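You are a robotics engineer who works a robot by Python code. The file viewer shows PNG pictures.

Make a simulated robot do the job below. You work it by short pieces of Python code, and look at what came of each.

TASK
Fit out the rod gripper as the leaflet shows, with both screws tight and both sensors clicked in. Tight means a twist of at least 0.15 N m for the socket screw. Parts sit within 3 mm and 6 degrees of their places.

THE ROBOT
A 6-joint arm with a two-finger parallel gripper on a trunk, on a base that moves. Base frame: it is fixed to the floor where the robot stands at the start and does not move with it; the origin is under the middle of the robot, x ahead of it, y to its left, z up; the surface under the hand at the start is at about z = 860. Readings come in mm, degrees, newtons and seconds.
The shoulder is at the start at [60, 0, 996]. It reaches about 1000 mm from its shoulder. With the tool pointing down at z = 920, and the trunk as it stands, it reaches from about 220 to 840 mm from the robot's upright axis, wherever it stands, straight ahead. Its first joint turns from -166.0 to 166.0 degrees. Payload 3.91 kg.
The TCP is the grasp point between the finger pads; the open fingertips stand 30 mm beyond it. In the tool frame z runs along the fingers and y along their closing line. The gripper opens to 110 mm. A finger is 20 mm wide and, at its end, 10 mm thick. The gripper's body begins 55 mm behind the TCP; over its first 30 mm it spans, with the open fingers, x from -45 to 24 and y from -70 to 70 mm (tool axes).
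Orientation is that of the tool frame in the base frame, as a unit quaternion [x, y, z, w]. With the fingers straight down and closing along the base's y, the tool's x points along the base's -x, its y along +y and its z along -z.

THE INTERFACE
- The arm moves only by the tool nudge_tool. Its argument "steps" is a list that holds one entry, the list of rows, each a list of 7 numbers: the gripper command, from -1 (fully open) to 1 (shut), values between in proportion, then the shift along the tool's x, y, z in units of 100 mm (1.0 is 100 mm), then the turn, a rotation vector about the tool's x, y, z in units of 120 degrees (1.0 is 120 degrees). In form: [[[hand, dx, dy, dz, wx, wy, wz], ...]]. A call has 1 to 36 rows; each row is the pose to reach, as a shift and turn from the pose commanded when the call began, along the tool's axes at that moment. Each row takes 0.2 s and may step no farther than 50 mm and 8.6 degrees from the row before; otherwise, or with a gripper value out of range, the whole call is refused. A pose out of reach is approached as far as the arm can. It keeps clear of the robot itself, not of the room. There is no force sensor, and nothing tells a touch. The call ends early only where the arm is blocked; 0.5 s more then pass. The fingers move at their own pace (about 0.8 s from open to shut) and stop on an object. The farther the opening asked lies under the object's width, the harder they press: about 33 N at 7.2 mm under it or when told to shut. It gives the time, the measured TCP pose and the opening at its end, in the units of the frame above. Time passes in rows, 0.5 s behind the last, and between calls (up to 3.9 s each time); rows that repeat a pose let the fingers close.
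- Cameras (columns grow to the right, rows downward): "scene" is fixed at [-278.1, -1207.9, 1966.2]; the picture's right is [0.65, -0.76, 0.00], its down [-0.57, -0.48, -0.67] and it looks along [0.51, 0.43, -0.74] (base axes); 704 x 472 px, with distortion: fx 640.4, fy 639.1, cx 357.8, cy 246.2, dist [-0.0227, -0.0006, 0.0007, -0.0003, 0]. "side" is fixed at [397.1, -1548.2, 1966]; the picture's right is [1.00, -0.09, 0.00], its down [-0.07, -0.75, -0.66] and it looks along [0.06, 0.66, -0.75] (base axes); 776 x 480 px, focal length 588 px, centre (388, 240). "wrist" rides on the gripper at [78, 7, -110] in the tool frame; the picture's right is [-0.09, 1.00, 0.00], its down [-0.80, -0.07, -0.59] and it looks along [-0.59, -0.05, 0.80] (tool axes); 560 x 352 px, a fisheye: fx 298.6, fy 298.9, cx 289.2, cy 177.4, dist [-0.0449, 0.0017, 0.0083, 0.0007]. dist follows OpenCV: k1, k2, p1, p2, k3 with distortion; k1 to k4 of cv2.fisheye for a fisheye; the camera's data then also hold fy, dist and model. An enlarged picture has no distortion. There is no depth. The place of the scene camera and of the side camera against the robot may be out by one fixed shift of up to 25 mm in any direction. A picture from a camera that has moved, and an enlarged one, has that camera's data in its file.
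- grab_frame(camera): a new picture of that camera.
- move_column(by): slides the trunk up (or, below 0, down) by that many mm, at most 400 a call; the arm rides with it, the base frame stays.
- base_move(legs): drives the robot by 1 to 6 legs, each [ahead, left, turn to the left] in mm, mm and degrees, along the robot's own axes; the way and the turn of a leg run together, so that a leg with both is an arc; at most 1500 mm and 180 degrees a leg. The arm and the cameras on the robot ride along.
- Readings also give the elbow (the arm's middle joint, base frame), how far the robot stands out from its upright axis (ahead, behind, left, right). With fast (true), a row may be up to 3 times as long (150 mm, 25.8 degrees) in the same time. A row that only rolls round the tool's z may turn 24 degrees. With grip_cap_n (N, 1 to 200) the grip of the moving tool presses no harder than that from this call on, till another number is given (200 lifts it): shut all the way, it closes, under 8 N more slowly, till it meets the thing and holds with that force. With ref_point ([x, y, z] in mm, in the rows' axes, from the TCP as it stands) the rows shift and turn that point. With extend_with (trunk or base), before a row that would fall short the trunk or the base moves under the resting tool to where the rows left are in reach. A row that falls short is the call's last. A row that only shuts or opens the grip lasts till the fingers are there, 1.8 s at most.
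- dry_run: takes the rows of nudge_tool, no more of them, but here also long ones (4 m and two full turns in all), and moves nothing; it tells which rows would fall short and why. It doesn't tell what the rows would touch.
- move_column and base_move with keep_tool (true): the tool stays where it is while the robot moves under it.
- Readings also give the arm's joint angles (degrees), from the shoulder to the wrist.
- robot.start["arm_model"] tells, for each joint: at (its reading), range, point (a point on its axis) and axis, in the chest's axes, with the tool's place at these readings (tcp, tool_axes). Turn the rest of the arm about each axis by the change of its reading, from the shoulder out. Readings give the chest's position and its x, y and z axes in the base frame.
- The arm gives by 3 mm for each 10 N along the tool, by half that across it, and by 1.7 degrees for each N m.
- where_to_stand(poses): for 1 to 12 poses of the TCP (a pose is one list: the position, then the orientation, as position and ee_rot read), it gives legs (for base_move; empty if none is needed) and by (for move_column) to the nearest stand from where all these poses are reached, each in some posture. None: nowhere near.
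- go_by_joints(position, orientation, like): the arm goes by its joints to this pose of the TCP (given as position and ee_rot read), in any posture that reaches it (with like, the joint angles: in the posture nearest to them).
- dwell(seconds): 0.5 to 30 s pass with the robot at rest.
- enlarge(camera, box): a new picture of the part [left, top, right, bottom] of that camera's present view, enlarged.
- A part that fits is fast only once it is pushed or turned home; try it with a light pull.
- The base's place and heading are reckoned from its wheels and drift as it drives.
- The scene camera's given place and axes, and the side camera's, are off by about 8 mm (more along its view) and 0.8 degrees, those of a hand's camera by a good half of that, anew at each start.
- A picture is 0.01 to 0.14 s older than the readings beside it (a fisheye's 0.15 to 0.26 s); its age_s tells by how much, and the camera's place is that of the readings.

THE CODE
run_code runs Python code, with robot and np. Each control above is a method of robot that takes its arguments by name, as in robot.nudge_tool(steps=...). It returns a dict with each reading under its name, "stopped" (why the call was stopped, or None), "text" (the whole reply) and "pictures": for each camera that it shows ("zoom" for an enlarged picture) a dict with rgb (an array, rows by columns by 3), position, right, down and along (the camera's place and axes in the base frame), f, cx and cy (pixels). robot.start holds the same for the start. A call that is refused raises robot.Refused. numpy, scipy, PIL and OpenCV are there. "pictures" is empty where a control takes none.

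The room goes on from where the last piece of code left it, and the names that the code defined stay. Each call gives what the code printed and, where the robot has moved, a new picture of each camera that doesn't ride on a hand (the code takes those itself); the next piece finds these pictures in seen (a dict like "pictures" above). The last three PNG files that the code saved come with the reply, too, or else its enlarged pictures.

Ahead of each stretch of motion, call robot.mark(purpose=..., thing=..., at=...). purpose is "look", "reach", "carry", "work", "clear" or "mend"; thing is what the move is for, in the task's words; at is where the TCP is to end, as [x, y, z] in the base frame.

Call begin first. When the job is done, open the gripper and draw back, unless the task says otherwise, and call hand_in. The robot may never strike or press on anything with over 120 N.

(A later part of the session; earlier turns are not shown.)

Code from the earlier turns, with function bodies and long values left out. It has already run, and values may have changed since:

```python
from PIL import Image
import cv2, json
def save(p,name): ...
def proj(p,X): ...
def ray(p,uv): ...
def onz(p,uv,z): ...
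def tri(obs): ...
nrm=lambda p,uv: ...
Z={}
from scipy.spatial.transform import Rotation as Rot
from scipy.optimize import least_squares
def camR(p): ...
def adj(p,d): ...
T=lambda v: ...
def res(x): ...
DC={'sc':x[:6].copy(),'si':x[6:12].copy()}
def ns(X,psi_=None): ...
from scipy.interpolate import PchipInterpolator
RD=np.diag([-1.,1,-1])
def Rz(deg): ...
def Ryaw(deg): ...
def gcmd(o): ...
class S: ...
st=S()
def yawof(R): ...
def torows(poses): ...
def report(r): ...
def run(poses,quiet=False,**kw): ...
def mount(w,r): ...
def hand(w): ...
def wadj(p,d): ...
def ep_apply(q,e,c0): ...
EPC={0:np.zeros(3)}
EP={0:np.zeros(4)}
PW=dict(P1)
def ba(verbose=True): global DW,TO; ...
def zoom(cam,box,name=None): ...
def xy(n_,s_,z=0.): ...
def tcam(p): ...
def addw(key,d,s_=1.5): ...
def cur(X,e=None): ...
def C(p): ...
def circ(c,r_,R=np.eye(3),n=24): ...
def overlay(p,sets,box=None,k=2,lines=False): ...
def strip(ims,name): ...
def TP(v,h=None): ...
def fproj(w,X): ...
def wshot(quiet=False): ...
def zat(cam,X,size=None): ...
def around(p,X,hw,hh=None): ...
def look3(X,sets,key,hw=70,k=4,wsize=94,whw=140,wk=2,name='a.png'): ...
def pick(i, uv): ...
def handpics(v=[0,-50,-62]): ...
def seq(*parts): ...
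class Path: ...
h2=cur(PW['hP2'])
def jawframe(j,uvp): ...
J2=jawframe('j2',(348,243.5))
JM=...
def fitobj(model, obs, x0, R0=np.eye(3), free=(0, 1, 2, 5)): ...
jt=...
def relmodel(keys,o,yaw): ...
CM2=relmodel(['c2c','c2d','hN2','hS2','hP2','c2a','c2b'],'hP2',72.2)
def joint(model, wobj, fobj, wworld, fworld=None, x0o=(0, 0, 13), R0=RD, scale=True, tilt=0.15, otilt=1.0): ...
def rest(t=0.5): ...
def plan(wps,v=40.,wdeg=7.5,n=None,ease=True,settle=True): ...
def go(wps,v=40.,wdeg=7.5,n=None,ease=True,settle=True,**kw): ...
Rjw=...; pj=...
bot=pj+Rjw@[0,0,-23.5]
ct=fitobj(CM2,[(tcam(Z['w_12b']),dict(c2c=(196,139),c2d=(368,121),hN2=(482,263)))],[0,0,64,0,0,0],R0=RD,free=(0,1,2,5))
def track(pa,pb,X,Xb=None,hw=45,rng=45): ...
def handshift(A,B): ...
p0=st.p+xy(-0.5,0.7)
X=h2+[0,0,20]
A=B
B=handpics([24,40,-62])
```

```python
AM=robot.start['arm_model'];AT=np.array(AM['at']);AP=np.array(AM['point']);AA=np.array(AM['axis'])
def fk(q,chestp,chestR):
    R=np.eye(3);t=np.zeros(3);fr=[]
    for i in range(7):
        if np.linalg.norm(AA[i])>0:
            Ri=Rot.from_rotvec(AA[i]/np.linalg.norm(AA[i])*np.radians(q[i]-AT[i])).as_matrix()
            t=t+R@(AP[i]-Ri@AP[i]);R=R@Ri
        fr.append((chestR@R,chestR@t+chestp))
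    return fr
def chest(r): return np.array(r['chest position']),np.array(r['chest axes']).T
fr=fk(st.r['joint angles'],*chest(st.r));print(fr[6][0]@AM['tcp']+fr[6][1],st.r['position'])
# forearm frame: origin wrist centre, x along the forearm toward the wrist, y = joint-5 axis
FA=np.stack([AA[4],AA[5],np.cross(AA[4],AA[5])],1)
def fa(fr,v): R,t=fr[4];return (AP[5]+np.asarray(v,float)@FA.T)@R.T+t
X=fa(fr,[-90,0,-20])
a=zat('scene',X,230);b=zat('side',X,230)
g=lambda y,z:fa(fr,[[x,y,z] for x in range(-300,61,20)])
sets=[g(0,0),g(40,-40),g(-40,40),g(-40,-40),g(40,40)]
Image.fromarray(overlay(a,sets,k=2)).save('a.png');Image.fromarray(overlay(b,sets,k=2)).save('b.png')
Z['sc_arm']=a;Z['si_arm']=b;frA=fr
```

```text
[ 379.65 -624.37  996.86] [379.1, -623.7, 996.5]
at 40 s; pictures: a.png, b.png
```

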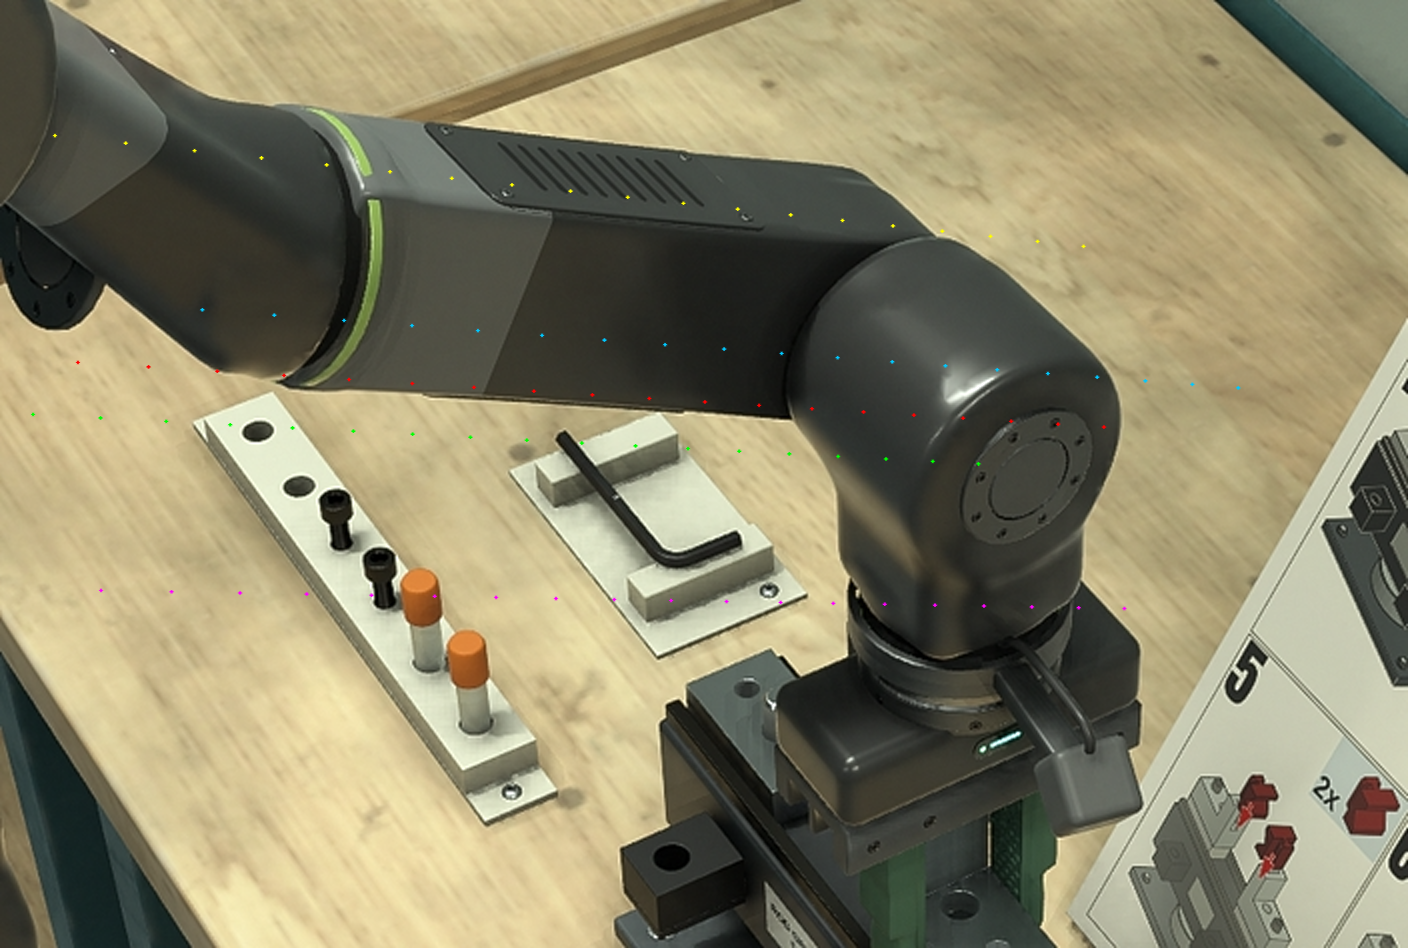

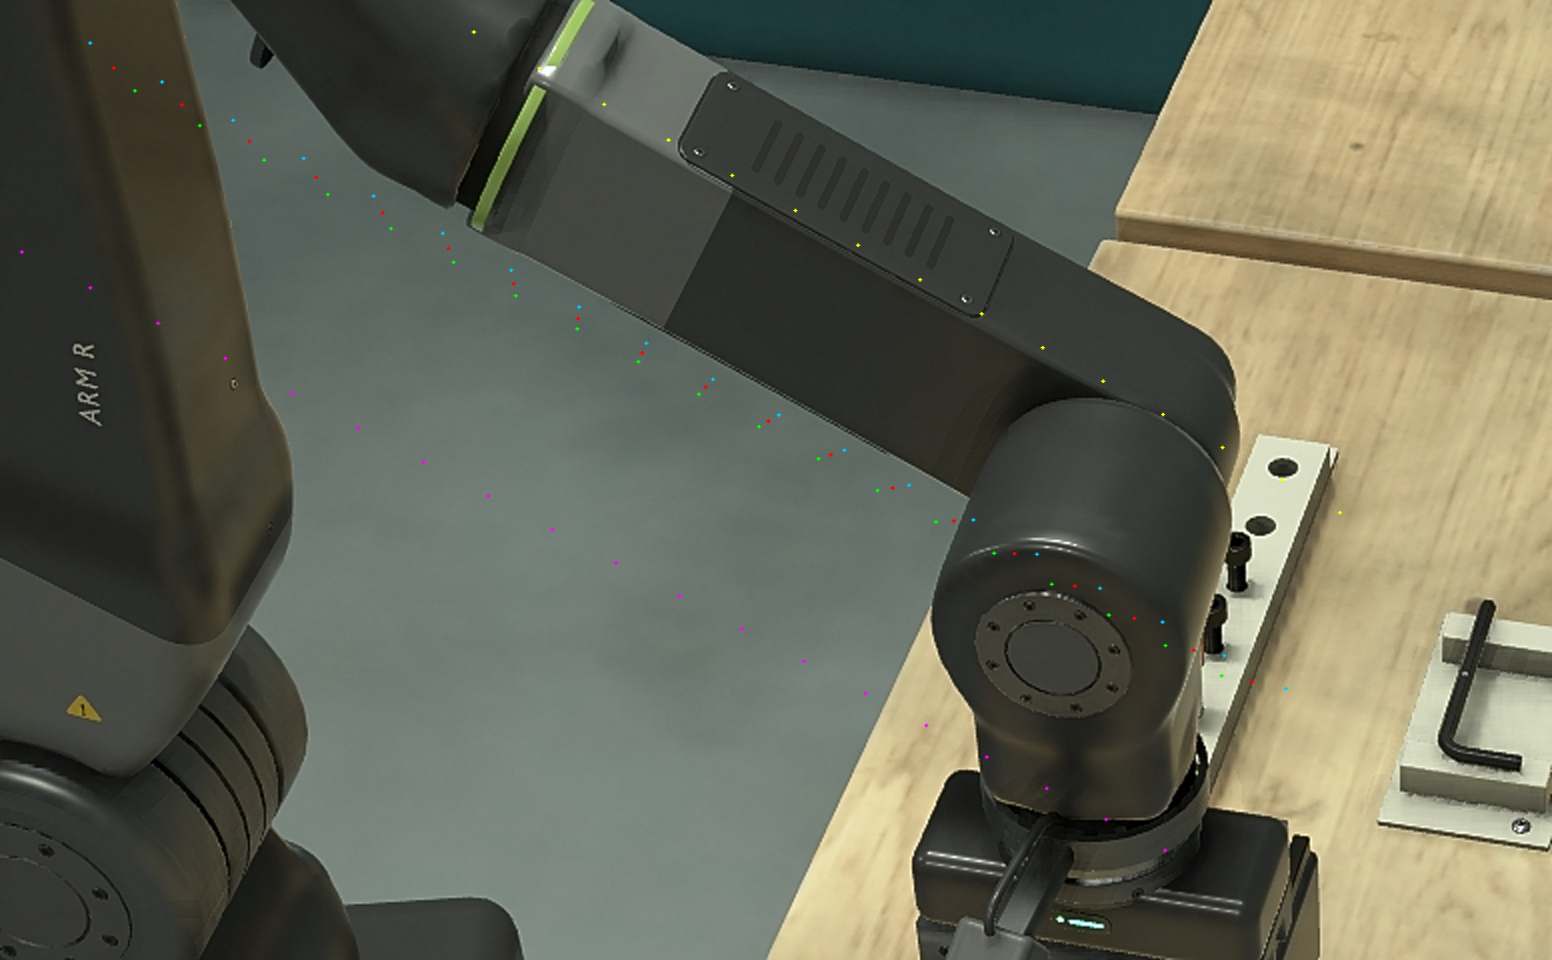

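```python
def tofa(fr,X): R,t=fr[4];return (((X-t)@R)-AP[5])@FA
for nm,u,v in [('s1',(446,130),(731,86)),('s2',(685,157),(994,232)),('s3',(507,193),(698,152)),('s4',(746,217),(967,299)),('cap',(1028,477),(1053,656)),('low',(486,393),(665,327)),('up',(551,213),(733,190)),('ring',(372,190),(543,77))]:
    X,e=tri([(C(Z['sc_arm']),np.array(u)/2),(C(Z['si_arm']),np.array(v)/2)]);print(nm,tofa(frA,X).round(0),e)
Rt=st.R
def totool(X):return Rt.T@(X-np.array(st.r['position']))
for nm,u,v in [('led',(372,70),(338,85)),('scrA',(266,166),(230,113)),('camcorner',(448,152),(229,161)),('camcorner2',(527,127),(302,173)),('cam3',(428,85),(249,85)),('cam4',(510,62),(323,103)),('railend',(243,193),(210,128)),('rail2',(527,60),(510,172))]:
    X,e=tri([(C(Z['sc_13']),u),(C(Z['si_13']),v)]);print(nm,totool(X).round(0),e)
def box(x,y,z,st_=8):
    g=[np.linspace(a,b,max(2,int(np.ceil((b-a)/st_))+1)) for a,b in(x,y,z)]
    P=np.stack(np.meshgrid(*g,indexing='ij'),-1).reshape(-1,3)
    m=np.zeros(len(P),bool)
    for i,(a,b) in enumerate((x,y,z)):m|=np.isclose(P[:,i],a)|np.isclose(P[:,i],b)
    return P[m]
def cylY(r_,y0,y1,c=(0,0)):
    t=np.linspace(0,2*np.pi,28,endpoint=False);return np.array([[c[0]+rr*np.cos(a),y,c[1]+rr*np.sin(a)] for y in np.linspace(y0,y1,int((y1-y0)/9)+2) for a in t for rr in([r_,r_*0.6,r_*0.2] if y in(y0,y1) else [r_])])
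FORE=np.vstack([box((-250,0),(40,92),(-38,38)),cylY(40,40,92),cylY(48,-48,42),box((-300,-235),(22,108),(-44,44))])
def handpts(o):
    return {'body':np.vstack([box((-24,24),(-66,66),(-108,-55)),box((-46,-24),(-22,22),(-112,-68))]),
    'cam':np.vstack([box((66,108),(-12,28),(-140,-98)),box((30,90),(-8,22),(-150,-115))]),
    'neck':np.vstack([circ([0,0,z],40) for z in range(-200,-105,10)]),
    'fing':np.vstack([box((-10,10),(o/2,o/2+10),(5,30),6),box((-10,10),(-o/2-10,-o/2),(5,30),6),box((-11,11),(o/2,o/2+16),(-55,5)),box((-11,11),(-o/2-16,-o/2),(-55,5))])}
print('built')
```

```text
s1 [-152.   85.   32.] [array([-0.1, -0.4]), array([-0. ,  0.4])]
s2 [-65.  85.  32.] [array([-0.1, -0.4]), array([-0. ,  0.4])]
s3 [-151.   51.   32.] [array([-0.1, -0.4]), array([-0. ,  0.5])]
s4 [-65.  52.  32.] [array([-0.1, -0.5]), array([-0. ,  0.5])]
cap [  1. -32.   1.] [array([-0.1, -0.4]), array([-0. ,  0.5])]
low [-138.   44.  -27.] [array([-0.2, -0.8]), array([-0.1,  0.9])]
up [-138.   47.   30.] [array([-0.1, -0.4]), array([-0. ,  0.5])]
ring [-198.   47.   31.] [array([-0.3, -1.3]), array([-0.2,  1.3])]
led [ 21.   5. -87.] [array([-0.3, -0.8]), array([-0.1,  0.9])]
scrA [ 23.  46. -65.] [array([-0.1, -0.2]), array([-0. ,  0.4])]
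camcorner [  90.   20. -118.] [array([1.6, 5.2]), array([ 1.4, -4.6])]
camcorner2 [  94.   -6. -119.] [array([0.2, 0.8]), array([ 0.3, -0.6])]
cam3 [  73.   18. -134.] [array([-0.8, -2.5]), array([-0.6,  2.5])]
cam4 [  78.   -9. -135.] [array([-1.5, -4.9]), array([-1.2,  4.7])]
railend [ 22.  54. -56.] [array([0.3, 1.3]), array([ 0.4, -0.9])]
rail2 [ 21. -58. -57.] [array([0.3, 1.2]), array([ 0.4, -0.9])]
built
at 40 s; pictures: none, as the robot has not moved
```

```python
FORE=np.vstack([box((-200,0),(43,92),(-32,32)),cylY(34,43,92),cylY(41,-34,44),box((-260,-200),(30,100),(-36,45))])
def handpts(o):
    return {'body':np.vstack([box((-24,24),(-62,62),(-106,-55)),box((-46,-24),(-22,22),(-112,-68))]),
    'cam':np.vstack([box((64,102),(-12,24),(-140,-98)),box((30,85),(-6,20),(-150,-115))]),
    'neck':np.vstack([circ([0,0,z],38) for z in range(-200,-105,10)]),
    'fing':np.vstack([box((-10,10),(o/2,o/2+10),(5,30),6),box((-10,10),(-o/2-10,-o/2),(5,30),6),box((-11,11),(o/2,o/2+16),(-55,5)),box((-11,11),(-o/2-16,-o/2),(-55,5))])}
TA=np.array(AM['tool_axes']).T;TC=np.array(AM['tcp']);RNG=np.array(AM['range'])
def ik(p,R,cp,cR,q0):
    idx=[0,1,3,4,5,6]
    def f(v):
        q=np.zeros(7);q[idx]=v;Rr,t=fk(q,cp,cR)[6]
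        return np.r_[Rr@TC+t-p,Rot.from_matrix(Rr@TA@R.T).as_rotvec()*200]
    s=least_squares(f,np.clip(np.array(q0)[idx],RNG[idx,0]+.1,RNG[idx,1]-.1),bounds=(RNG[idx,0],RNG[idx,1]),xtol=1e-5,ftol=1e-6);q=np.zeros(7);q[idx]=s.x
    return q,np.linalg.norm(s.fun)
Z['si_L']=zoom('side',[340,165,560,435],'a.png');Z['sc_L']=zoom('scene',[375,115,600,390],'b.png')
Z['sc_j2b']=zoom('scene',[510,325,627,403]);Z['si_j2b']=zoom('side',[340,400,469,480])
for k in('sc_j2','si_j2'):print(k,np.abs(Z[k]['rgb'].astype(float)-Z[k+'b']['rgb']).mean(),track(Z[k],Z[k+'b'],J2[0],hw=60)[0]-proj(C(Z[k]),J2[0]))
```

```text
sc_j2 0.906016254315305 [-0.01  0.03]
si_j2 0.8794073954753723 [-0.03  0.  ]
at 40 s; pictures: a.png, b.png
```

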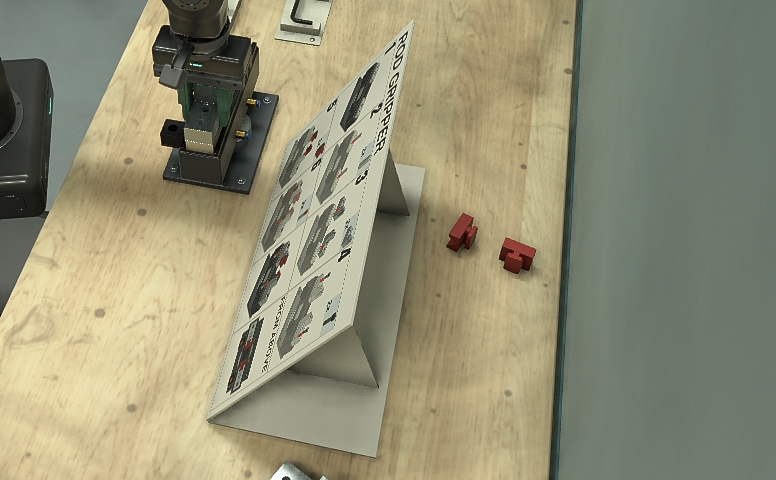

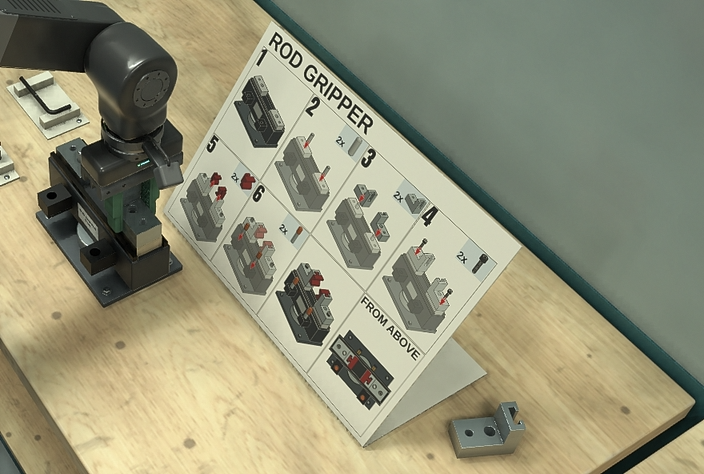

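```python
a,b=C(Z['sc_L']),C(Z['si_L']);ZT=858.8
for nm,u,v in[('TL',(272,20),(412,20)),('TR',(519,245),(351,325)),('BR',(362,445),(208,419)),('back',(487,373),(378,456))]:
    X,e=tri([(a,u),(b,v)]);print(nm,ns(X),e)
print(ns(onz(b,np.array([(409,215),(379,388),(424,167)],float),ZT+1)),'chest',ns(chest(st.r)[0]),'jaw2',ns(J2[0]))
LS0,LS1=413.,833.;LB=np.array([654.,ZT]);LT=np.array([802.,1124.])
OFFNS=np.zeros(3)
def dobs(X):
    Y=ns(X)+OFFNS;n_,s_,z_=Y.T;nz=np.stack([n_,z_],1)
    def seg(A_,B_):
        d=B_-A_;t=np.clip((nz-A_)@d/(d@d),0,1);return np.linalg.norm(nz-A_-t[:,None]*d,axis=1)
    ds=np.maximum(np.maximum(LS0-s_,s_-LS1),0)
    pl=np.hypot(seg(LB,LT),ds)-2
    G=np.array([834.,ZT]);GT=LB+(LT-LB)*0.93
    cr=lambda A_,B_:(B_[0]-A_[0])*(z_-A_[1])-(B_[1]-A_[1])*(n_-A_[0])
    ins=(cr(LB,G)>0)&(cr(G,GT)>0)&(cr(GT,LB)>0)
    dg=np.where(ins,0,np.minimum(np.minimum(seg(G,GT),seg(LB,GT)),seg(LB,G)))
    gu=np.hypot(dg,np.minimum(abs(s_-495),abs(s_-749)))-2
    return dict(leaf=min(pl.min(),gu.min()),wall=(1038-n_).min(),table=(z_-ZT).min())
def clear(p,R,o,cp=None,cR=None,q0=None):
    if cp is None:cp,cR=chest(st.r)
    if q0 is None:
        d=cR.T@(p-cp)-[59,0,0];j1=-np.degrees(np.arctan2(d[1],d[0]));q0=[j1,50,0,60,0,60,np.clip((-(yawof(cR.T@R))-j1+180)%360-180,-170,170)]
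    q,e=ik(p,R,cp,cR,q0);fr=fk(q,cp,cR);out={'fore':dobs(fa(fr,FORE))}
    for k,v_ in handpts(o).items():out[k]=dobs(p+v_@R.T)
    return q,e,out
def show(c): q,e,o=c;print('q',q.round(0),'e',round(e,1),{k:(round(v['leaf']),round(v['wall']),round(v['table'])) for k,v in o.items()})
def tiltR(yaw,t): return Ryaw(yaw)@Rot.from_euler('y',t,degrees=True).as_matrix()
for t in(0,10,20,30,-15):
    R_=tiltR(J2[1],t);g_=J2[0]+[0,0,-7];p_=g_-R_@[0,0,20];print(t,ns(-R_[:,2]),end=' ');show(clear(p_,R_,54))
```

```text
TL [ 796.87  406.28 1126.03] [array([0.1, 0.7]), array([ 0.2, -0.6])]
TR [ 801.91  825.18 1122.02] [array([0.4, 1.1]), array([ 0.4, -1.2])]
BR [650.56 827.63 861.43] [array([-0.1, -0.2]), array([-0.1,  0.3])]
back [845.27 826.98 858.48] [array([-0.4, -0.8]), array([-0.3,  1.1])]
[[830.02 489.3  859.8 ]
 [832.86 744.58 859.8 ]
 [837.97 403.68 859.8 ]] chest [110.75 443.44 995.4 ] jaw2 [776.71 896.27 882.29]
0 [0. 0. 1.] q [51. 77.  0. 12. -0. 91. -7.] e 0.0 {'fore': (-2, 183, 200), 'body': (36, 210, 91), 'cam': (10, 280, 134), 'neck': (23, 223, 146), 'fing': (70, 233, 6)}
10 [0.16 0.07 0.98] q [ 50.  82.   0.   2.  -2. 103.  -7.] e 17.3 {'fore': (-2, 167, 172), 'body': (55, 190, 86), 'cam': (13, 253, 144), 'neck': (43, 189, 138), 'fing': (82, 221, 5)}
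20 [0.31 0.15 0.94] q [ 50.  82.   0.   2.  -3. 107.  -7.] e 43.5 {'fore': (-2, 163, 165), 'body': (75, 172, 79), 'cam': (17, 226, 149), 'neck': (71, 157, 126), 'fing': (94, 210, 4)}
30 [0.45 0.22 0.87] q [ 49.  83.   0.   2.  -5. 111.  -8.] e 69.2 {'fore': (-2, 158, 158), 'body': (94, 156, 69), 'cam': (29, 199, 148), 'neck': (93, 128, 110), 'fing': (104, 200, 3)}
-15 [-0.23 -0.11  0.97] q [52. 65.  0. 37.  2. 63. -9.] e 0.0 {'fore': (-2, 234, 192), 'body': (12, 231, 83), 'cam': (10, 310, 104), 'neck': (6, 255, 132), 'fing': (56, 234, 4)}
at 40 s; pictures: none, as the robot has not moved
```

```python
LS0,LS1=404.,828.;LB=np.array([649.,ZT]);LT=np.array([801.,1125.])
jc=J2[0]+Rz(J2[1])@[-5,0,0]
for t in(0,10,15,20,25,30):
    R_=tiltR(J2[1]+90,-t);tip=jc+[0,0,-23.5+6+10*np.sin(np.radians(t))];p_=tip-R_@[0,0,30];print(t,ns(-R_[:,2]),ns(R_[:,0]),end=' ');show(clear(p_,R_,88))
print('with base 100/200 further right')
for dsb in (100,200):
  for t in(10,20,30):
    cp,cR=chest(st.r);R_=tiltR(J2[1]+90,-t);tip=jc+[0,0,-23.5+6+10*np.sin(np.radians(t))];p_=tip-R_@[0,0,30];print(dsb,t,end=' ');show(clear(p_,R_,88,cp+xy(0,dsb),cR))
```

```text
0 [0. 0. 1.] [-0.43  0.9   0.  ] q [ 51.  75.   0.  15.  -0.  90. -97.] e 0.0 {'fore': (-2, 187, 200), 'body': (16, 200, 91), 'cam': (83, 273, 134), 'neck': (26, 228, 146), 'fing': (34, 207, 6)}
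10 [-0.07  0.16  0.98] [-0.42  0.89 -0.17] q [  54.   78.    0.    9.   10.   95. -100.] e 0.0 {'fore': (-1, 203, 192), 'body': (32, 206, 87), 'cam': (105, 284, 116), 'neck': (52, 239, 139), 'fing': (44, 209, 6)}
15 [-0.11  0.23  0.97] [-0.42  0.87 -0.26] q [  56.   79.    0.    5.   15.   99. -100.] e 0.0 {'fore': (14, 212, 182), 'body': (38, 209, 84), 'cam': (116, 289, 106), 'neck': (62, 244, 134), 'fing': (48, 210, 6)}
20 [-0.15  0.31  0.94] [-0.4   0.85 -0.34] q [  57.   81.    0.    2.   20.  101. -100.] e 1.4 {'fore': (31, 222, 174), 'body': (44, 213, 81), 'cam': (126, 294, 95), 'neck': (72, 249, 128), 'fing': (52, 211, 6)}
25 [-0.18  0.38  0.91] [-0.39  0.82 -0.42] q [  59.   81.    0.    2.   25.  102. -101.] e 5.2 {'fore': (47, 235, 171), 'body': (50, 216, 77), 'cam': (135, 298, 83), 'neck': (83, 254, 121), 'fing': (55, 212, 6)}
30 [-0.22  0.45  0.87] [-0.37  0.78 -0.5 ] q [  60.   81.    0.    2.   29.  102. -101.] e 9.0 {'fore': (62, 248, 162), 'body': (57, 219, 73), 'cam': (145, 303, 71), 'neck': (93, 259, 113), 'fing': (56, 213, 6)}
with base 100/200 further right
100 10 q [ 48.  65.   0.  35.  10.  81. -96.] e 0.0 {'fore': (4, 207, 193), 'body': (32, 206, 87), 'cam': (105, 284, 116), 'neck': (52, 239, 139), 'fing': (44, 209, 6)}
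100 20 q [  51.   66.    0.   32.   20.   84. -100.] e 0.0 {'fore': (41, 221, 180), 'body': (44, 213, 81), 'cam': (126, 294, 95), 'neck': (72, 249, 128), 'fing': (52, 211, 6)}
100 30 q [  54.   68.    0.   29.   29.   89. -103.] e 0.0 {'fore': (75, 236, 162), 'body': (57, 219, 73), 'cam': (145, 303, 71), 'neck': (93, 259, 113), 'fing': (56, 213, 6)}
200 10 q [ 40.  58.   0.  50.  10.  72. -90.] e 0.0 {'fore': (7, 214, 193), 'body': (32, 206, 87), 'cam': (105, 284, 116), 'neck': (52, 239, 139), 'fing': (44, 209, 6)}
200 20 q [ 44.  58.   0.  49.  21.  74. -96.] e 0.0 {'fore': (45, 225, 180), 'body': (44, 213, 81), 'cam': (126, 294, 95), 'neck': (72, 249, 128), 'fing': (52, 211, 6)}
200 30 q [  47.   60.    0.   47.   31.   78. -102.] e 0.0 {'fore': (82, 238, 162), 'body': (57, 219, 73), 'cam': (145, 303, 71), 'neck': (93, 259, 113), 'fing': (56, 213, 6)}
at 40 s; pictures: none, as the robot has not moved
```

```python
cJ1=st.p.copy()
robot.mark(purpose='clear',thing='first jaw',at=list(map(float,st.p+[0,0,62])))
a=st.p.copy()
Path().row(o=58).to([(a+[0,0,30],None,62),(a+xy(0,14,64),None,70)],v=30,settle=False).run()
mv=xy(10,115)
robot.mark(purpose='reach',thing='second jaw',at=list(map(float,J2[0]+[0,0,15])))
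def drive(mv,turn=0,**kw):
    r0=st.r;c0,R0_=chest(r0);hd=r0['robot x, y, heading'][2]
    d=Rz(-hd)@np.r_[mv[:2],0]
    r=robot.base_move(legs=[[float(d[0]),float(d[1]),float(turn)]],**kw);print(r['text']);st.r=r
    c1,R1_=chest(r);dy=np.degrees(np.arctan2(R1_[1,0],R1_[0,0])-np.arctan2(R0_[1,0],R0_[0,0]))
    if not kw.get('keep_tool'):
        st.p=Rz(dy)@(st.p-c0)+np.r_[c1[:2],c0[2]];st.R=Rz(dy)@st.R
    e=st.ep;st.ep=e+1;EPC[st.ep]=EPC[e].copy();EP[st.ep]=EP[e].copy();report(r)
    return r
drive(mv);
wshot();save(st.w,'a.png')
X=st.p+[0,0,40];Z['sc_15']=zat('scene',X);Z['si_15']=zat('side',X);save(Z['sc_15'],'b.png');save(Z['si_15'],'c.png')
```

```text
t 42.4 pos [375.5, -637.5, 1059.1] err [-0.99 -0.88 -0.8 ] rot err [-0.23  0.12 -0.38] open 72.8 J [17.9, 14.8, 0.0, 93.3, -0.2, 72.0, -89.9] stop None
t: 43.9
position: [349.9, -748.1, 1058.3]
ee_rot: [-0.588, 0.809, -0.001, -0.002]
opening: 69.6
joint angles: [18.0, 14.8, 0.0, 93.3, -0.2, 72.0, -89.9]
elbow: [57.9, -582.6, 1425.2]
trunk travel left (down, up): [-411.0, 129.0]
robot x, y, heading: [-59.5, -564.7, -0.2]
stands out: [478.0, 280.0, 280.0, 281.0]
chest position: [-58.2, -565.6, 995.8]
chest axes: [[1.0, 0.0007, -0.0005], [-0.0007, 1.0, 0.0006], [0.0005, -0.0006, 1.0]]
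t 43.9 pos [349.9, -748.1, 1058.3] err [-0.75 -1.7  -1.6 ] rot err [-0.23  0.12 -0.37] open 69.6 J [18.0, 14.8, 0.0, 93.3, -0.2, 72.0, -89.9] stop None
hand [ 349.11 -745.61 1058.23] -cmd [-1.54  0.79 -1.67] rot [-0.14  0.15 -0.17] | read-hand(tool) [ 2.1 -1.5 -0.1]
at 44 s; pictures: scene, side, a.png, b.png, c.png
```

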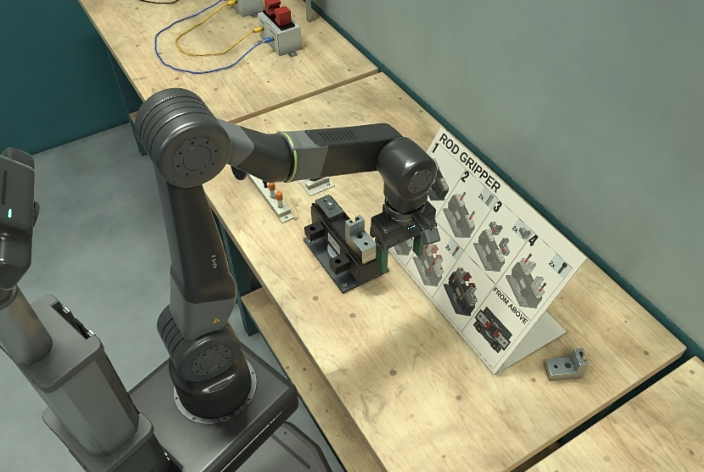

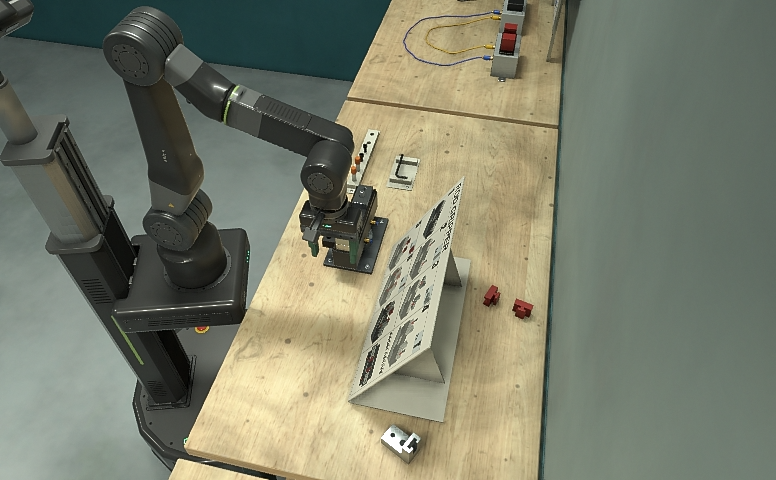

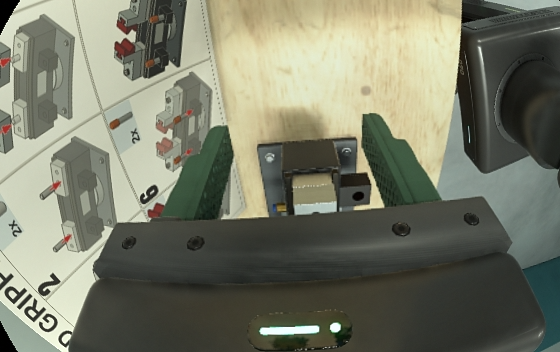

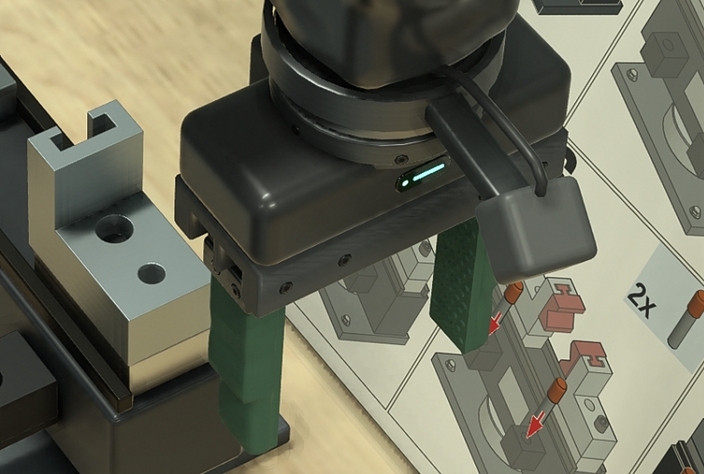

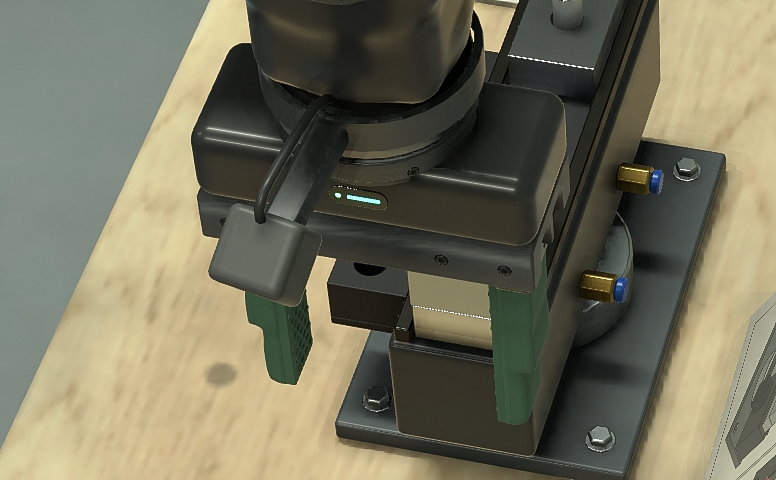

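```python
def wtri(pa,u,pb,v): return tri([(adj(pa,DC['sc']),u),(adj(pb,DC['si']),v)])[0]
f_old=[wtri(Z['sc_13'],(372,70),Z['si_13'],(338,85)),wtri(Z['sc_13'],(366,47),Z['si_13'],(402,62))]
f_new=[wtri(Z['sc_15'],(404,183),Z['si_15'],(338,195)),wtri(Z['sc_15'],(401,159),Z['si_15'],(413,172))]
old_p=np.array([379.1,-623.7,996.2])  # TCP (readings) in that picture, epoch 1
HF=[Ryaw(72.1).T@(cur(f,1)-old_p) for f in f_old];print('hand marks in tool',HF)
for f,hf in zip(f_new,HF):print('seen',cur(f)-Ryaw(72.1)@hf,'read',st.r['position'],'cmd',st.p)
d=np.mean([cur(f)-Ryaw(72.1)@hf for f,hf in zip(f_new,HF)],0)-(st.p+[-0.8,-0.5,-0.8]);print(d)
EP[2][:2]+=d[:2]
J2=jawframe('j2',(348,243.5))
jc=J2[0]+Rz(J2[1])@[-5,0,0];T2=22
Rg=tiltR(J2[1]+90,-T2);tip=jc+[0,0,-23.5+6+10*np.sin(np.radians(T2))];pgr=tip-Rg@[0,0,30]
pre=pgr+[0,0,52]
print(ns(st.p),ns(pre))
wps=[(xy(590,780,1040),tiltR(62,-8),80),(xy(660,905,1000),tiltR(52,-19),88),(pre+xy(-22,10,18),Rg,90),(pre,)]
ps=plan(wps,v=45)
q0=st.r['joint angles']
for p_,R_,o_ in ps+[(pgr,Rg,88)]:
    c=clear(p_,R_,o_,q0=q0);q0=c[0];print(ns(p_).round(0),end=' ');show(c)
print(robot.dry_run(steps=[torows(ps+[(pgr,Rg,88)])])['text'])
```

```text
hand marks in tool [array([ 21.07,   4.53, -86.95]), array([ -6.67,  -9.56, -70.38])]
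seen [ 349.01 -751.19 1060.87] read [349.9, -748.1, 1058.3] cmd [ 350.65 -746.4  1059.9 ]
seen [ 349.21 -755.11 1061.77] read [349.9, -748.1, 1058.3] cmd [ 350.65 -746.4  1059.9 ]
[-0.74 -6.25  2.22]
j2 pinhole [  460.54 -1086.97   882.29] yaw -43.58995323588224 {'a': [-38.1, 17.6, 0.0], 'b': [-38.1, -17.9, -0.0], 's': [-24.5, 0.1, 0.0], 'f': [10.0, -17.8, -0.0], 'b0': [-38.1, -18.1, -23.6], 'c0': [28.1, -17.8, -23.5], 'ct': [27.5, -17.6, 30.3], 'dt': [27.9, 17.8, 30.4], 'et': [10.6, 18.0, 30.4], 'ft': [10.1, -17.7, 30.4]}
[ 565.19  600.53 1059.9 ] [766.1  898.1  948.35]
[ 565.  620. 1059.] q [ 21.  15.   0.  93.   1.  72. -93.] e 0.0 {'fore': (230, 430, 364), 'body': (144, 411, 255), 'cam': (209, 462, 297), 'neck': (192, 435, 310), 'fing': (116, 422, 170)}
[ 566.  655. 1057.] q [ 27.  17.   0.  91.   2.  72. -97.] e 0.0 {'fore': (225, 424, 361), 'body': (142, 410, 252), 'cam': (208, 464, 292), 'neck': (191, 435, 307), 'fing': (113, 419, 168)}
[ 570.  696. 1053.] q [  33.   19.    0.   88.    4.   73. -102.] e 0.0 {'fore': (214, 411, 355), 'body': (136, 405, 247), 'cam': (204, 462, 284), 'neck': (185, 431, 301), 'fing': (106, 414, 163)}
[ 577.  735. 1047.] q [  39.   23.    0.   84.    6.   74. -105.] e 0.0 {'fore': (200, 397, 348), 'body': (127, 397, 241), 'cam': (197, 458, 275), 'neck': (177, 424, 294), 'fing': (96, 405, 158)}
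[ 588.  773. 1041.] q [  43.   27.    0.   79.    8.   76. -108.] e 0.0 {'fore': (185, 383, 341), 'body': (115, 386, 234), 'cam': (188, 451, 266), 'neck': (165, 415, 286), 'fing': (83, 393, 151)}
[ 602.  812. 1034.] q [  48.   32.    0.   73.   10.   78. -110.] e 0.0 {'fore': (168, 367, 330), 'body': (99, 372, 224), 'cam': (184, 441, 253), 'neck': (151, 402, 276), 'fing': (65, 378, 143)}
[ 622.  853. 1023.] q [  52.   38.    0.   65.   13.   81. -111.] e 0.0 {'fore': (148, 348, 316), 'body': (84, 354, 212), 'cam': (181, 425, 236), 'neck': (138, 385, 262), 'fing': (47, 357, 133)}
[ 643.  887. 1011.] q [  54.   44.    0.   57.   16.   85. -111.] e 0.0 {'fore': (136, 330, 300), 'body': (89, 334, 198), 'cam': (184, 408, 217), 'neck': (135, 367, 247), 'fing': (59, 335, 120)}
[663. 907. 998.] q [  56.   48.    0.   51.   18.   87. -109.] e 0.0 {'fore': (131, 315, 283), 'body': (96, 315, 183), 'cam': (185, 392, 198), 'neck': (132, 350, 231), 'fing': (74, 314, 108)}
[700. 913. 984.] q [  55.   53.    0.   44.   20.   88. -105.] e 0.0 {'fore': (111, 284, 268), 'body': (81, 280, 169), 'cam': (171, 359, 182), 'neck': (114, 316, 215), 'fing': (59, 277, 94)}
[742. 909. 968.] q [  53.   58.    0.   38.   22.   88. -101.] e 0.0 {'fore': (84, 250, 249), 'body': (59, 240, 151), 'cam': (148, 321, 162), 'neck': (90, 277, 197), 'fing': (37, 236, 77)}
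[760. 902. 954.] q [ 51.  60.   0.  36.  22.  88. -99.] e 0.0 {'fore': (65, 233, 235), 'body': (47, 221, 137), 'cam': (133, 303, 148), 'neck': (76, 258, 183), 'fing': (35, 218, 64)}
[766. 898. 949.] q [ 51.  61.   0.  35.  22.  87. -99.] e 0.0 {'fore': (59, 227, 230), 'body': (44, 216, 132), 'cam': (128, 297, 143), 'neck': (71, 253, 178), 'fing': (34, 212, 58)}
[766. 898. 948.] q [ 51.  61.   0.  35.  22.  87. -99.] e 0.0 {'fore': (58, 227, 229), 'body': (44, 215, 132), 'cam': (128, 297, 142), 'neck': (71, 252, 177), 'fing': (34, 212, 58)}
[766. 898. 896.] q [  51.   64.    0.   38.   22.   82. -101.] e 0.0 {'fore': (45, 225, 177), 'body': (40, 215, 80), 'cam': (124, 297, 90), 'neck': (70, 252, 125), 'fing': (47, 213, 6)}
every row is in reach
at 44 s; pictures: scene, side
```

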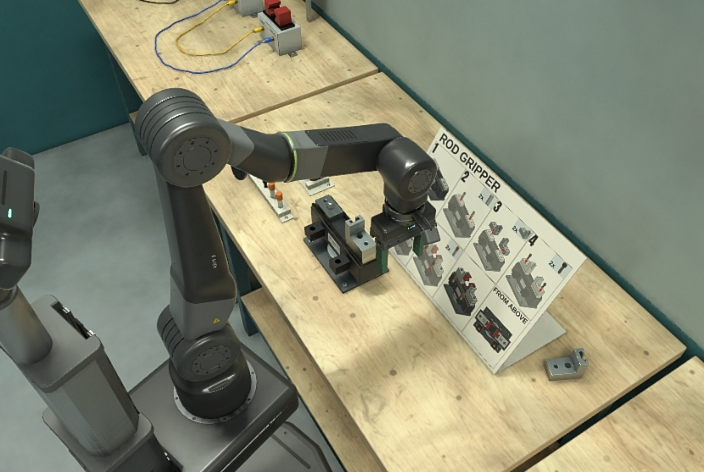

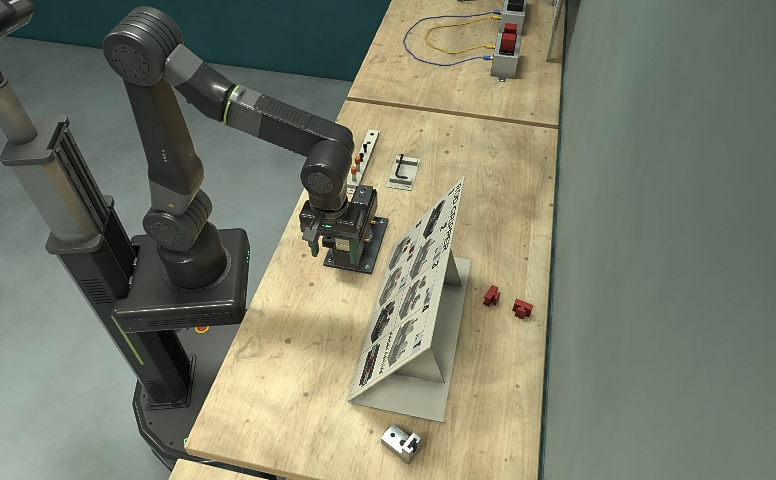

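```python
EP[2][1]+=2.8
J2=jawframe('j2',(348,243.5));jc=J2[0]+Rz(J2[1])@[-5,0,0];tip=jc+[0,0,-23.5+6+10*np.sin(np.radians(T2))];pgr=tip-Rg@[0,0,30];pre=pgr+[0,0,54]
wps=[(xy(590,780,1040),tiltR(62,-8),80),(xy(660,908,1000),tiltR(52,-19),88),(pre+xy(-22,10,18),Rg,90),(pre,)]
go(wps,v=45)
wshot();Z['w_16']=zat('wrist',jc,190);save(Z['w_16'],'a.png')
```

```text
j2 pinhole [  460.56 -1089.77   882.29] yaw -43.58995323588215 {'a': [-38.1, 17.6, 0.0], 'b': [-38.1, -17.9, -0.0], 's': [-24.5, 0.1, 0.0], 'f': [10.0, -17.8, -0.0], 'b0': [-38.1, -18.1, -23.6], 'c0': [28.1, -17.8, -23.5], 'ct': [27.5, -17.6, 30.3], 'dt': [27.9, 17.8, 30.4], 'et': [10.6, 18.0, 30.4], 'ft': [10.1, -17.7, 30.4]}
t 47.9 pos [446.7, -1096.3, 951.8] err [-2.49 -1.83  1.45] rot err [-0.21  0.49 -0.13] open 89.8 J [51.2, 60.4, 0.0, 35.1, 21.4, 87.6, -98.8] stop None
hand [  446.58 -1094.46   950.55] -cmd [-2.61  0.01  0.21] rot [-0.19  0.32 -0.04] | read-hand(tool) [ 0.7 -1.4 -1.6]
at 48 s; pictures: scene, side, a.png
```

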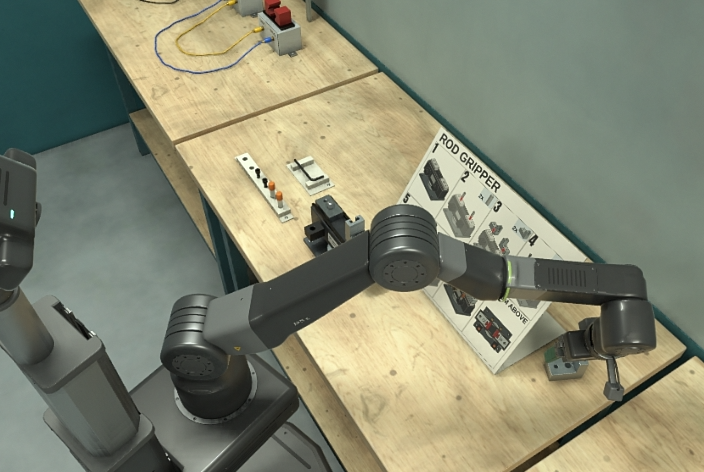

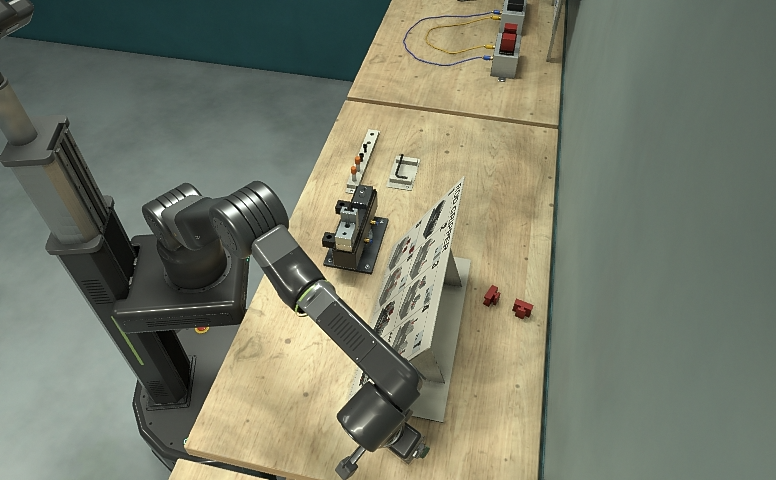

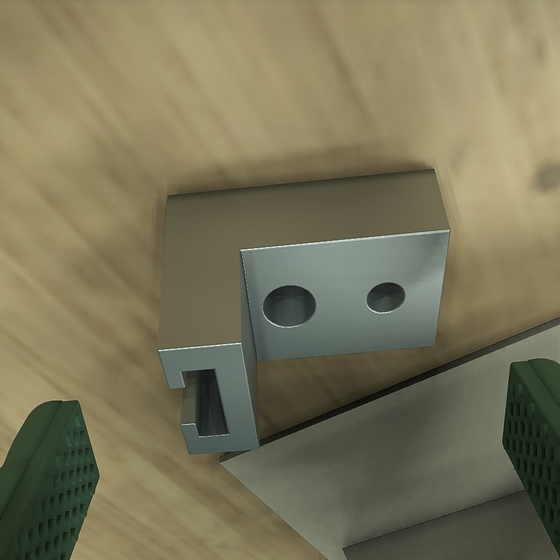

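```python
def cmdcam(p):
    q=tcam(p);R=st.h[1];q['position']=st.p+R@q['position']
    for k in('right','down','along'):q[k]=R@q[k]
    return q
xj=fitobj(JM,[(cmdcam(Z['w_16']),dict(b=(450,230),b0=(434,169),c0=(168,195),f=(241,250),ct=(159,350),ft=(241,343),et=(259,447),dt=(189,454),a=(436,346),s=(386,297.5),p=(289,306)))],np.r_[J2[0],0,0,J2[1]])
print(xj[:3]-J2[0],xj[5]-J2[1])
jc=xj[:3]+Rz(xj[5])@[-5,0,0]
Rg=Rot.from_rotvec(-st.roff,degrees=True).as_matrix()@tiltR(xj[5]+90,-T2)
tip=jc+[0,0,-23.5+6.5+10*np.sin(np.radians(T2))];pgr=tip-tiltR(xj[5]+90,-T2)@[0,0,30];print(pgr-st.p)
robot.mark(purpose='reach',thing='second jaw',at=list(map(float,pgr)))
Path().to([(pgr+[0,0,30],Rg),(pgr,None,84)],v=20,settle=False).row(o=0).run()
wshot();Z['w_17']=zoom('wrist',[170,40,410,280],'a.png')
```

```text
fit [  458.32 -1084.03   881.56     0.       0.     -43.68] rms 0.73 max 1.3
[-2.23  5.74 -0.73] -0.0890590739279773
[ -2.24   5.76 -54.23]
t 50.1 pos [442.8, -1089.7, 897.8] err [-4.15 -0.99  1.68] rot err [-0.01  0.34 -0.37] open 65.6 J [51.2, 62.5, 0.0, 39.8, 22.2, 81.2, -101.2] stop None
hand [  444.02 -1089.03   897.44] -cmd [-2.92 -0.32  1.32] rot [-0.06  0.34 -0.26] | read-hand(tool) [ 1.1  0.4 -0.8]
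at 50 s; pictures: scene, side, a.png
```

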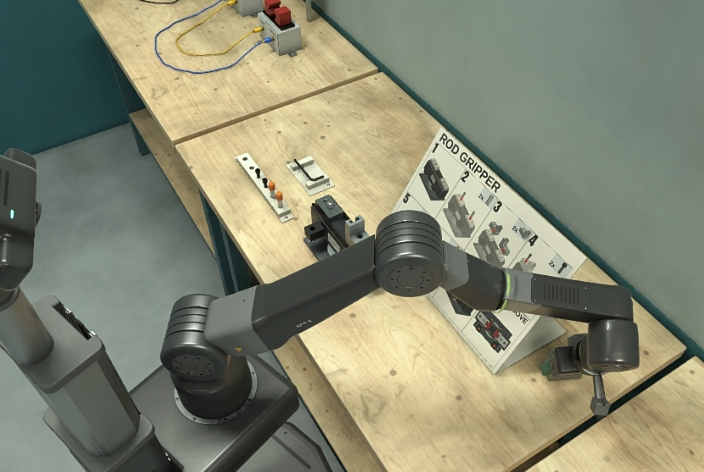

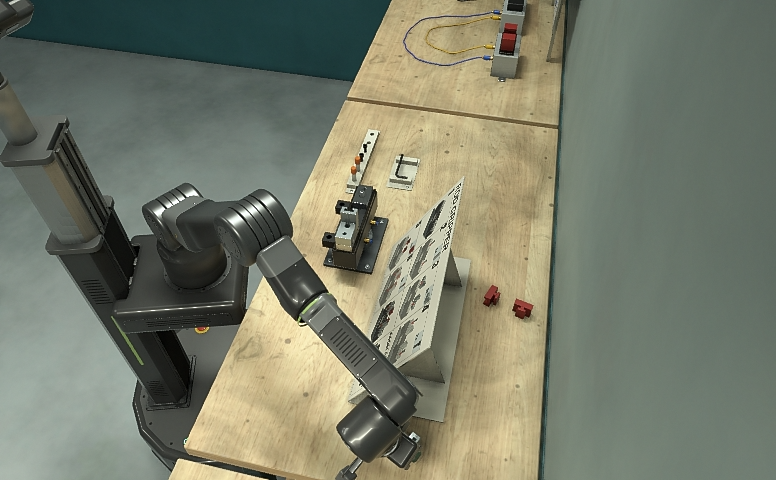

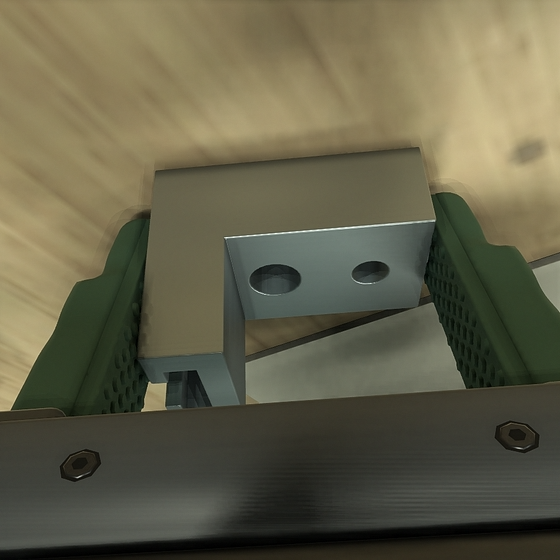

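```python
W17=dict(b=(435,220),b0=(419,147),c0=(156,171),f=(224,237),ct=(138,359),ft=(223,352),a=(418,306),s=(371,272.5),p=(275,280))
xj=fitobj(JM,[(cmdcam(Z['w_17']),W17)],np.r_[xj[:3],0,0,xj[5]],free=(0,1,2,3,4,5))
pjt=st.h[1].T@(xj[:3]-st.p);print('pin hole in tool',pjt)
h1c=cur(PW['hP1']);Rp=Rot.from_rotvec([0.15,-0.25,0.2],degrees=True).as_matrix()@tiltR(-17.8,-T2)
dest=h1c+[0,0,23.5+28]-tiltR(-17.8,-T2)@pjt
a=st.p.copy()
wps=[(a+[0,0,30],),(a+xy(-25,12,68),),(xy(655,905,1020),tiltR(40,-T2)),(xy(570,760,1068),tiltR(20,-T2)),(xy(548,500,1078),tiltR(-10,-T2)),(dest+xy(0,14,38),Rp),(dest,)]
ps=plan(wps,v=42);q0=st.r['joint angles'];mn=[]
for p_,R_,o_ in ps:
    c=clear(p_,R_,66,q0=q0);q0=c[0];jb=p_+R_@pjt;mn.append((ns(jb).round(0).tolist(),round(min(v['leaf'] for v in c[2].values())),round(c[1],1)))
print(mn)
assert min(m[1] for m in mn)>25
robot.mark(purpose='carry',thing='second jaw',at=list(map(float,dest+[0,0,-28])))
run(ps)
wshot();Z['w_18']=zoom('wrist',[170,10,410,250],'a.png')
X=h1c+[0,0,30]
Z['sc_18']=zat('scene',X);Z['si_18']=zat('side',X);save(Z['sc_18'],'b.png');save(Z['si_18'],'c.png')
```

```text
fit [  458.13 -1083.97   880.1      0.09    -0.12   -43.93] rms 0.58 max 1.1
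pin hole in tool [-4.33 -4.81 19.03]
[([772.0, 888.0, 900.0], 39, np.float64(0.0)), ([763.0, 893.0, 931.0], 41, np.float64(0.0)), ([733.0, 903.0, 961.0], 44, np.float64(0.0)), ([694.0, 905.0, 986.0], 65, np.float64(0.0)), ([664.0, 897.0, 1005.0], 80, np.float64(0.0)), ([643.0, 876.0, 1020.0], 79, np.float64(0.0)), ([621.0, 842.0, 1034.0], 82, np.float64(0.0)), ([600.0, 802.0, 1045.0], 100, np.float64(0.0)), ([583.0, 762.0, 1052.0], 119, np.float64(0.0)), ([573.0, 724.0, 1054.0], 132, np.float64(0.0)), ([567.0, 685.0, 1057.0], 140, np.float64(0.0)), ([564.0, 644.0, 1059.0], 146, np.float64(0.0)), ([562.0, 602.0, 1060.0], 150, np.float64(0.0)), ([562.0, 560.0, 1061.0], 154, np.float64(0.0)), ([561.0, 519.0, 1062.0], 158, np.float64(0.0)), ([558.0, 476.0, 1062.0], 161, np.float64(0.0)), ([557.0, 428.0, 1060.0], 163, np.float64(0.0)), ([556.0, 385.0, 1056.0], 163, np.float64(0.0)), ([555.0, 358.0, 1048.0], 161, np.float64(0.0)), ([555.0, 349.0, 1023.0], 150, np.float64(0.0)), ([555.0, 347.0, 1013.0], 145, np.float64(0.0)), ([555.0, 347.0, 1013.0], 145, np.float64(0.0))]
t 55.3 pos [410.6, -496.5, 1028.1] err [-0.07 -2.19 -0.63] rot err [-0.04 -0.05 -0.06] open 65.6 J [-25.2, 13.0, 0.0, 108.2, -21.5, 44.2, 56.6] stop None
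hand [ 411.93 -497.51 1026.25] -cmd [ 1.26 -3.2  -2.48] rot [-0.11 -0.01 -0.03] | read-hand(tool) [ 0.8  0.6 -2.3]
at 55 s; pictures: scene, side, a.png, b.png, c.png
```

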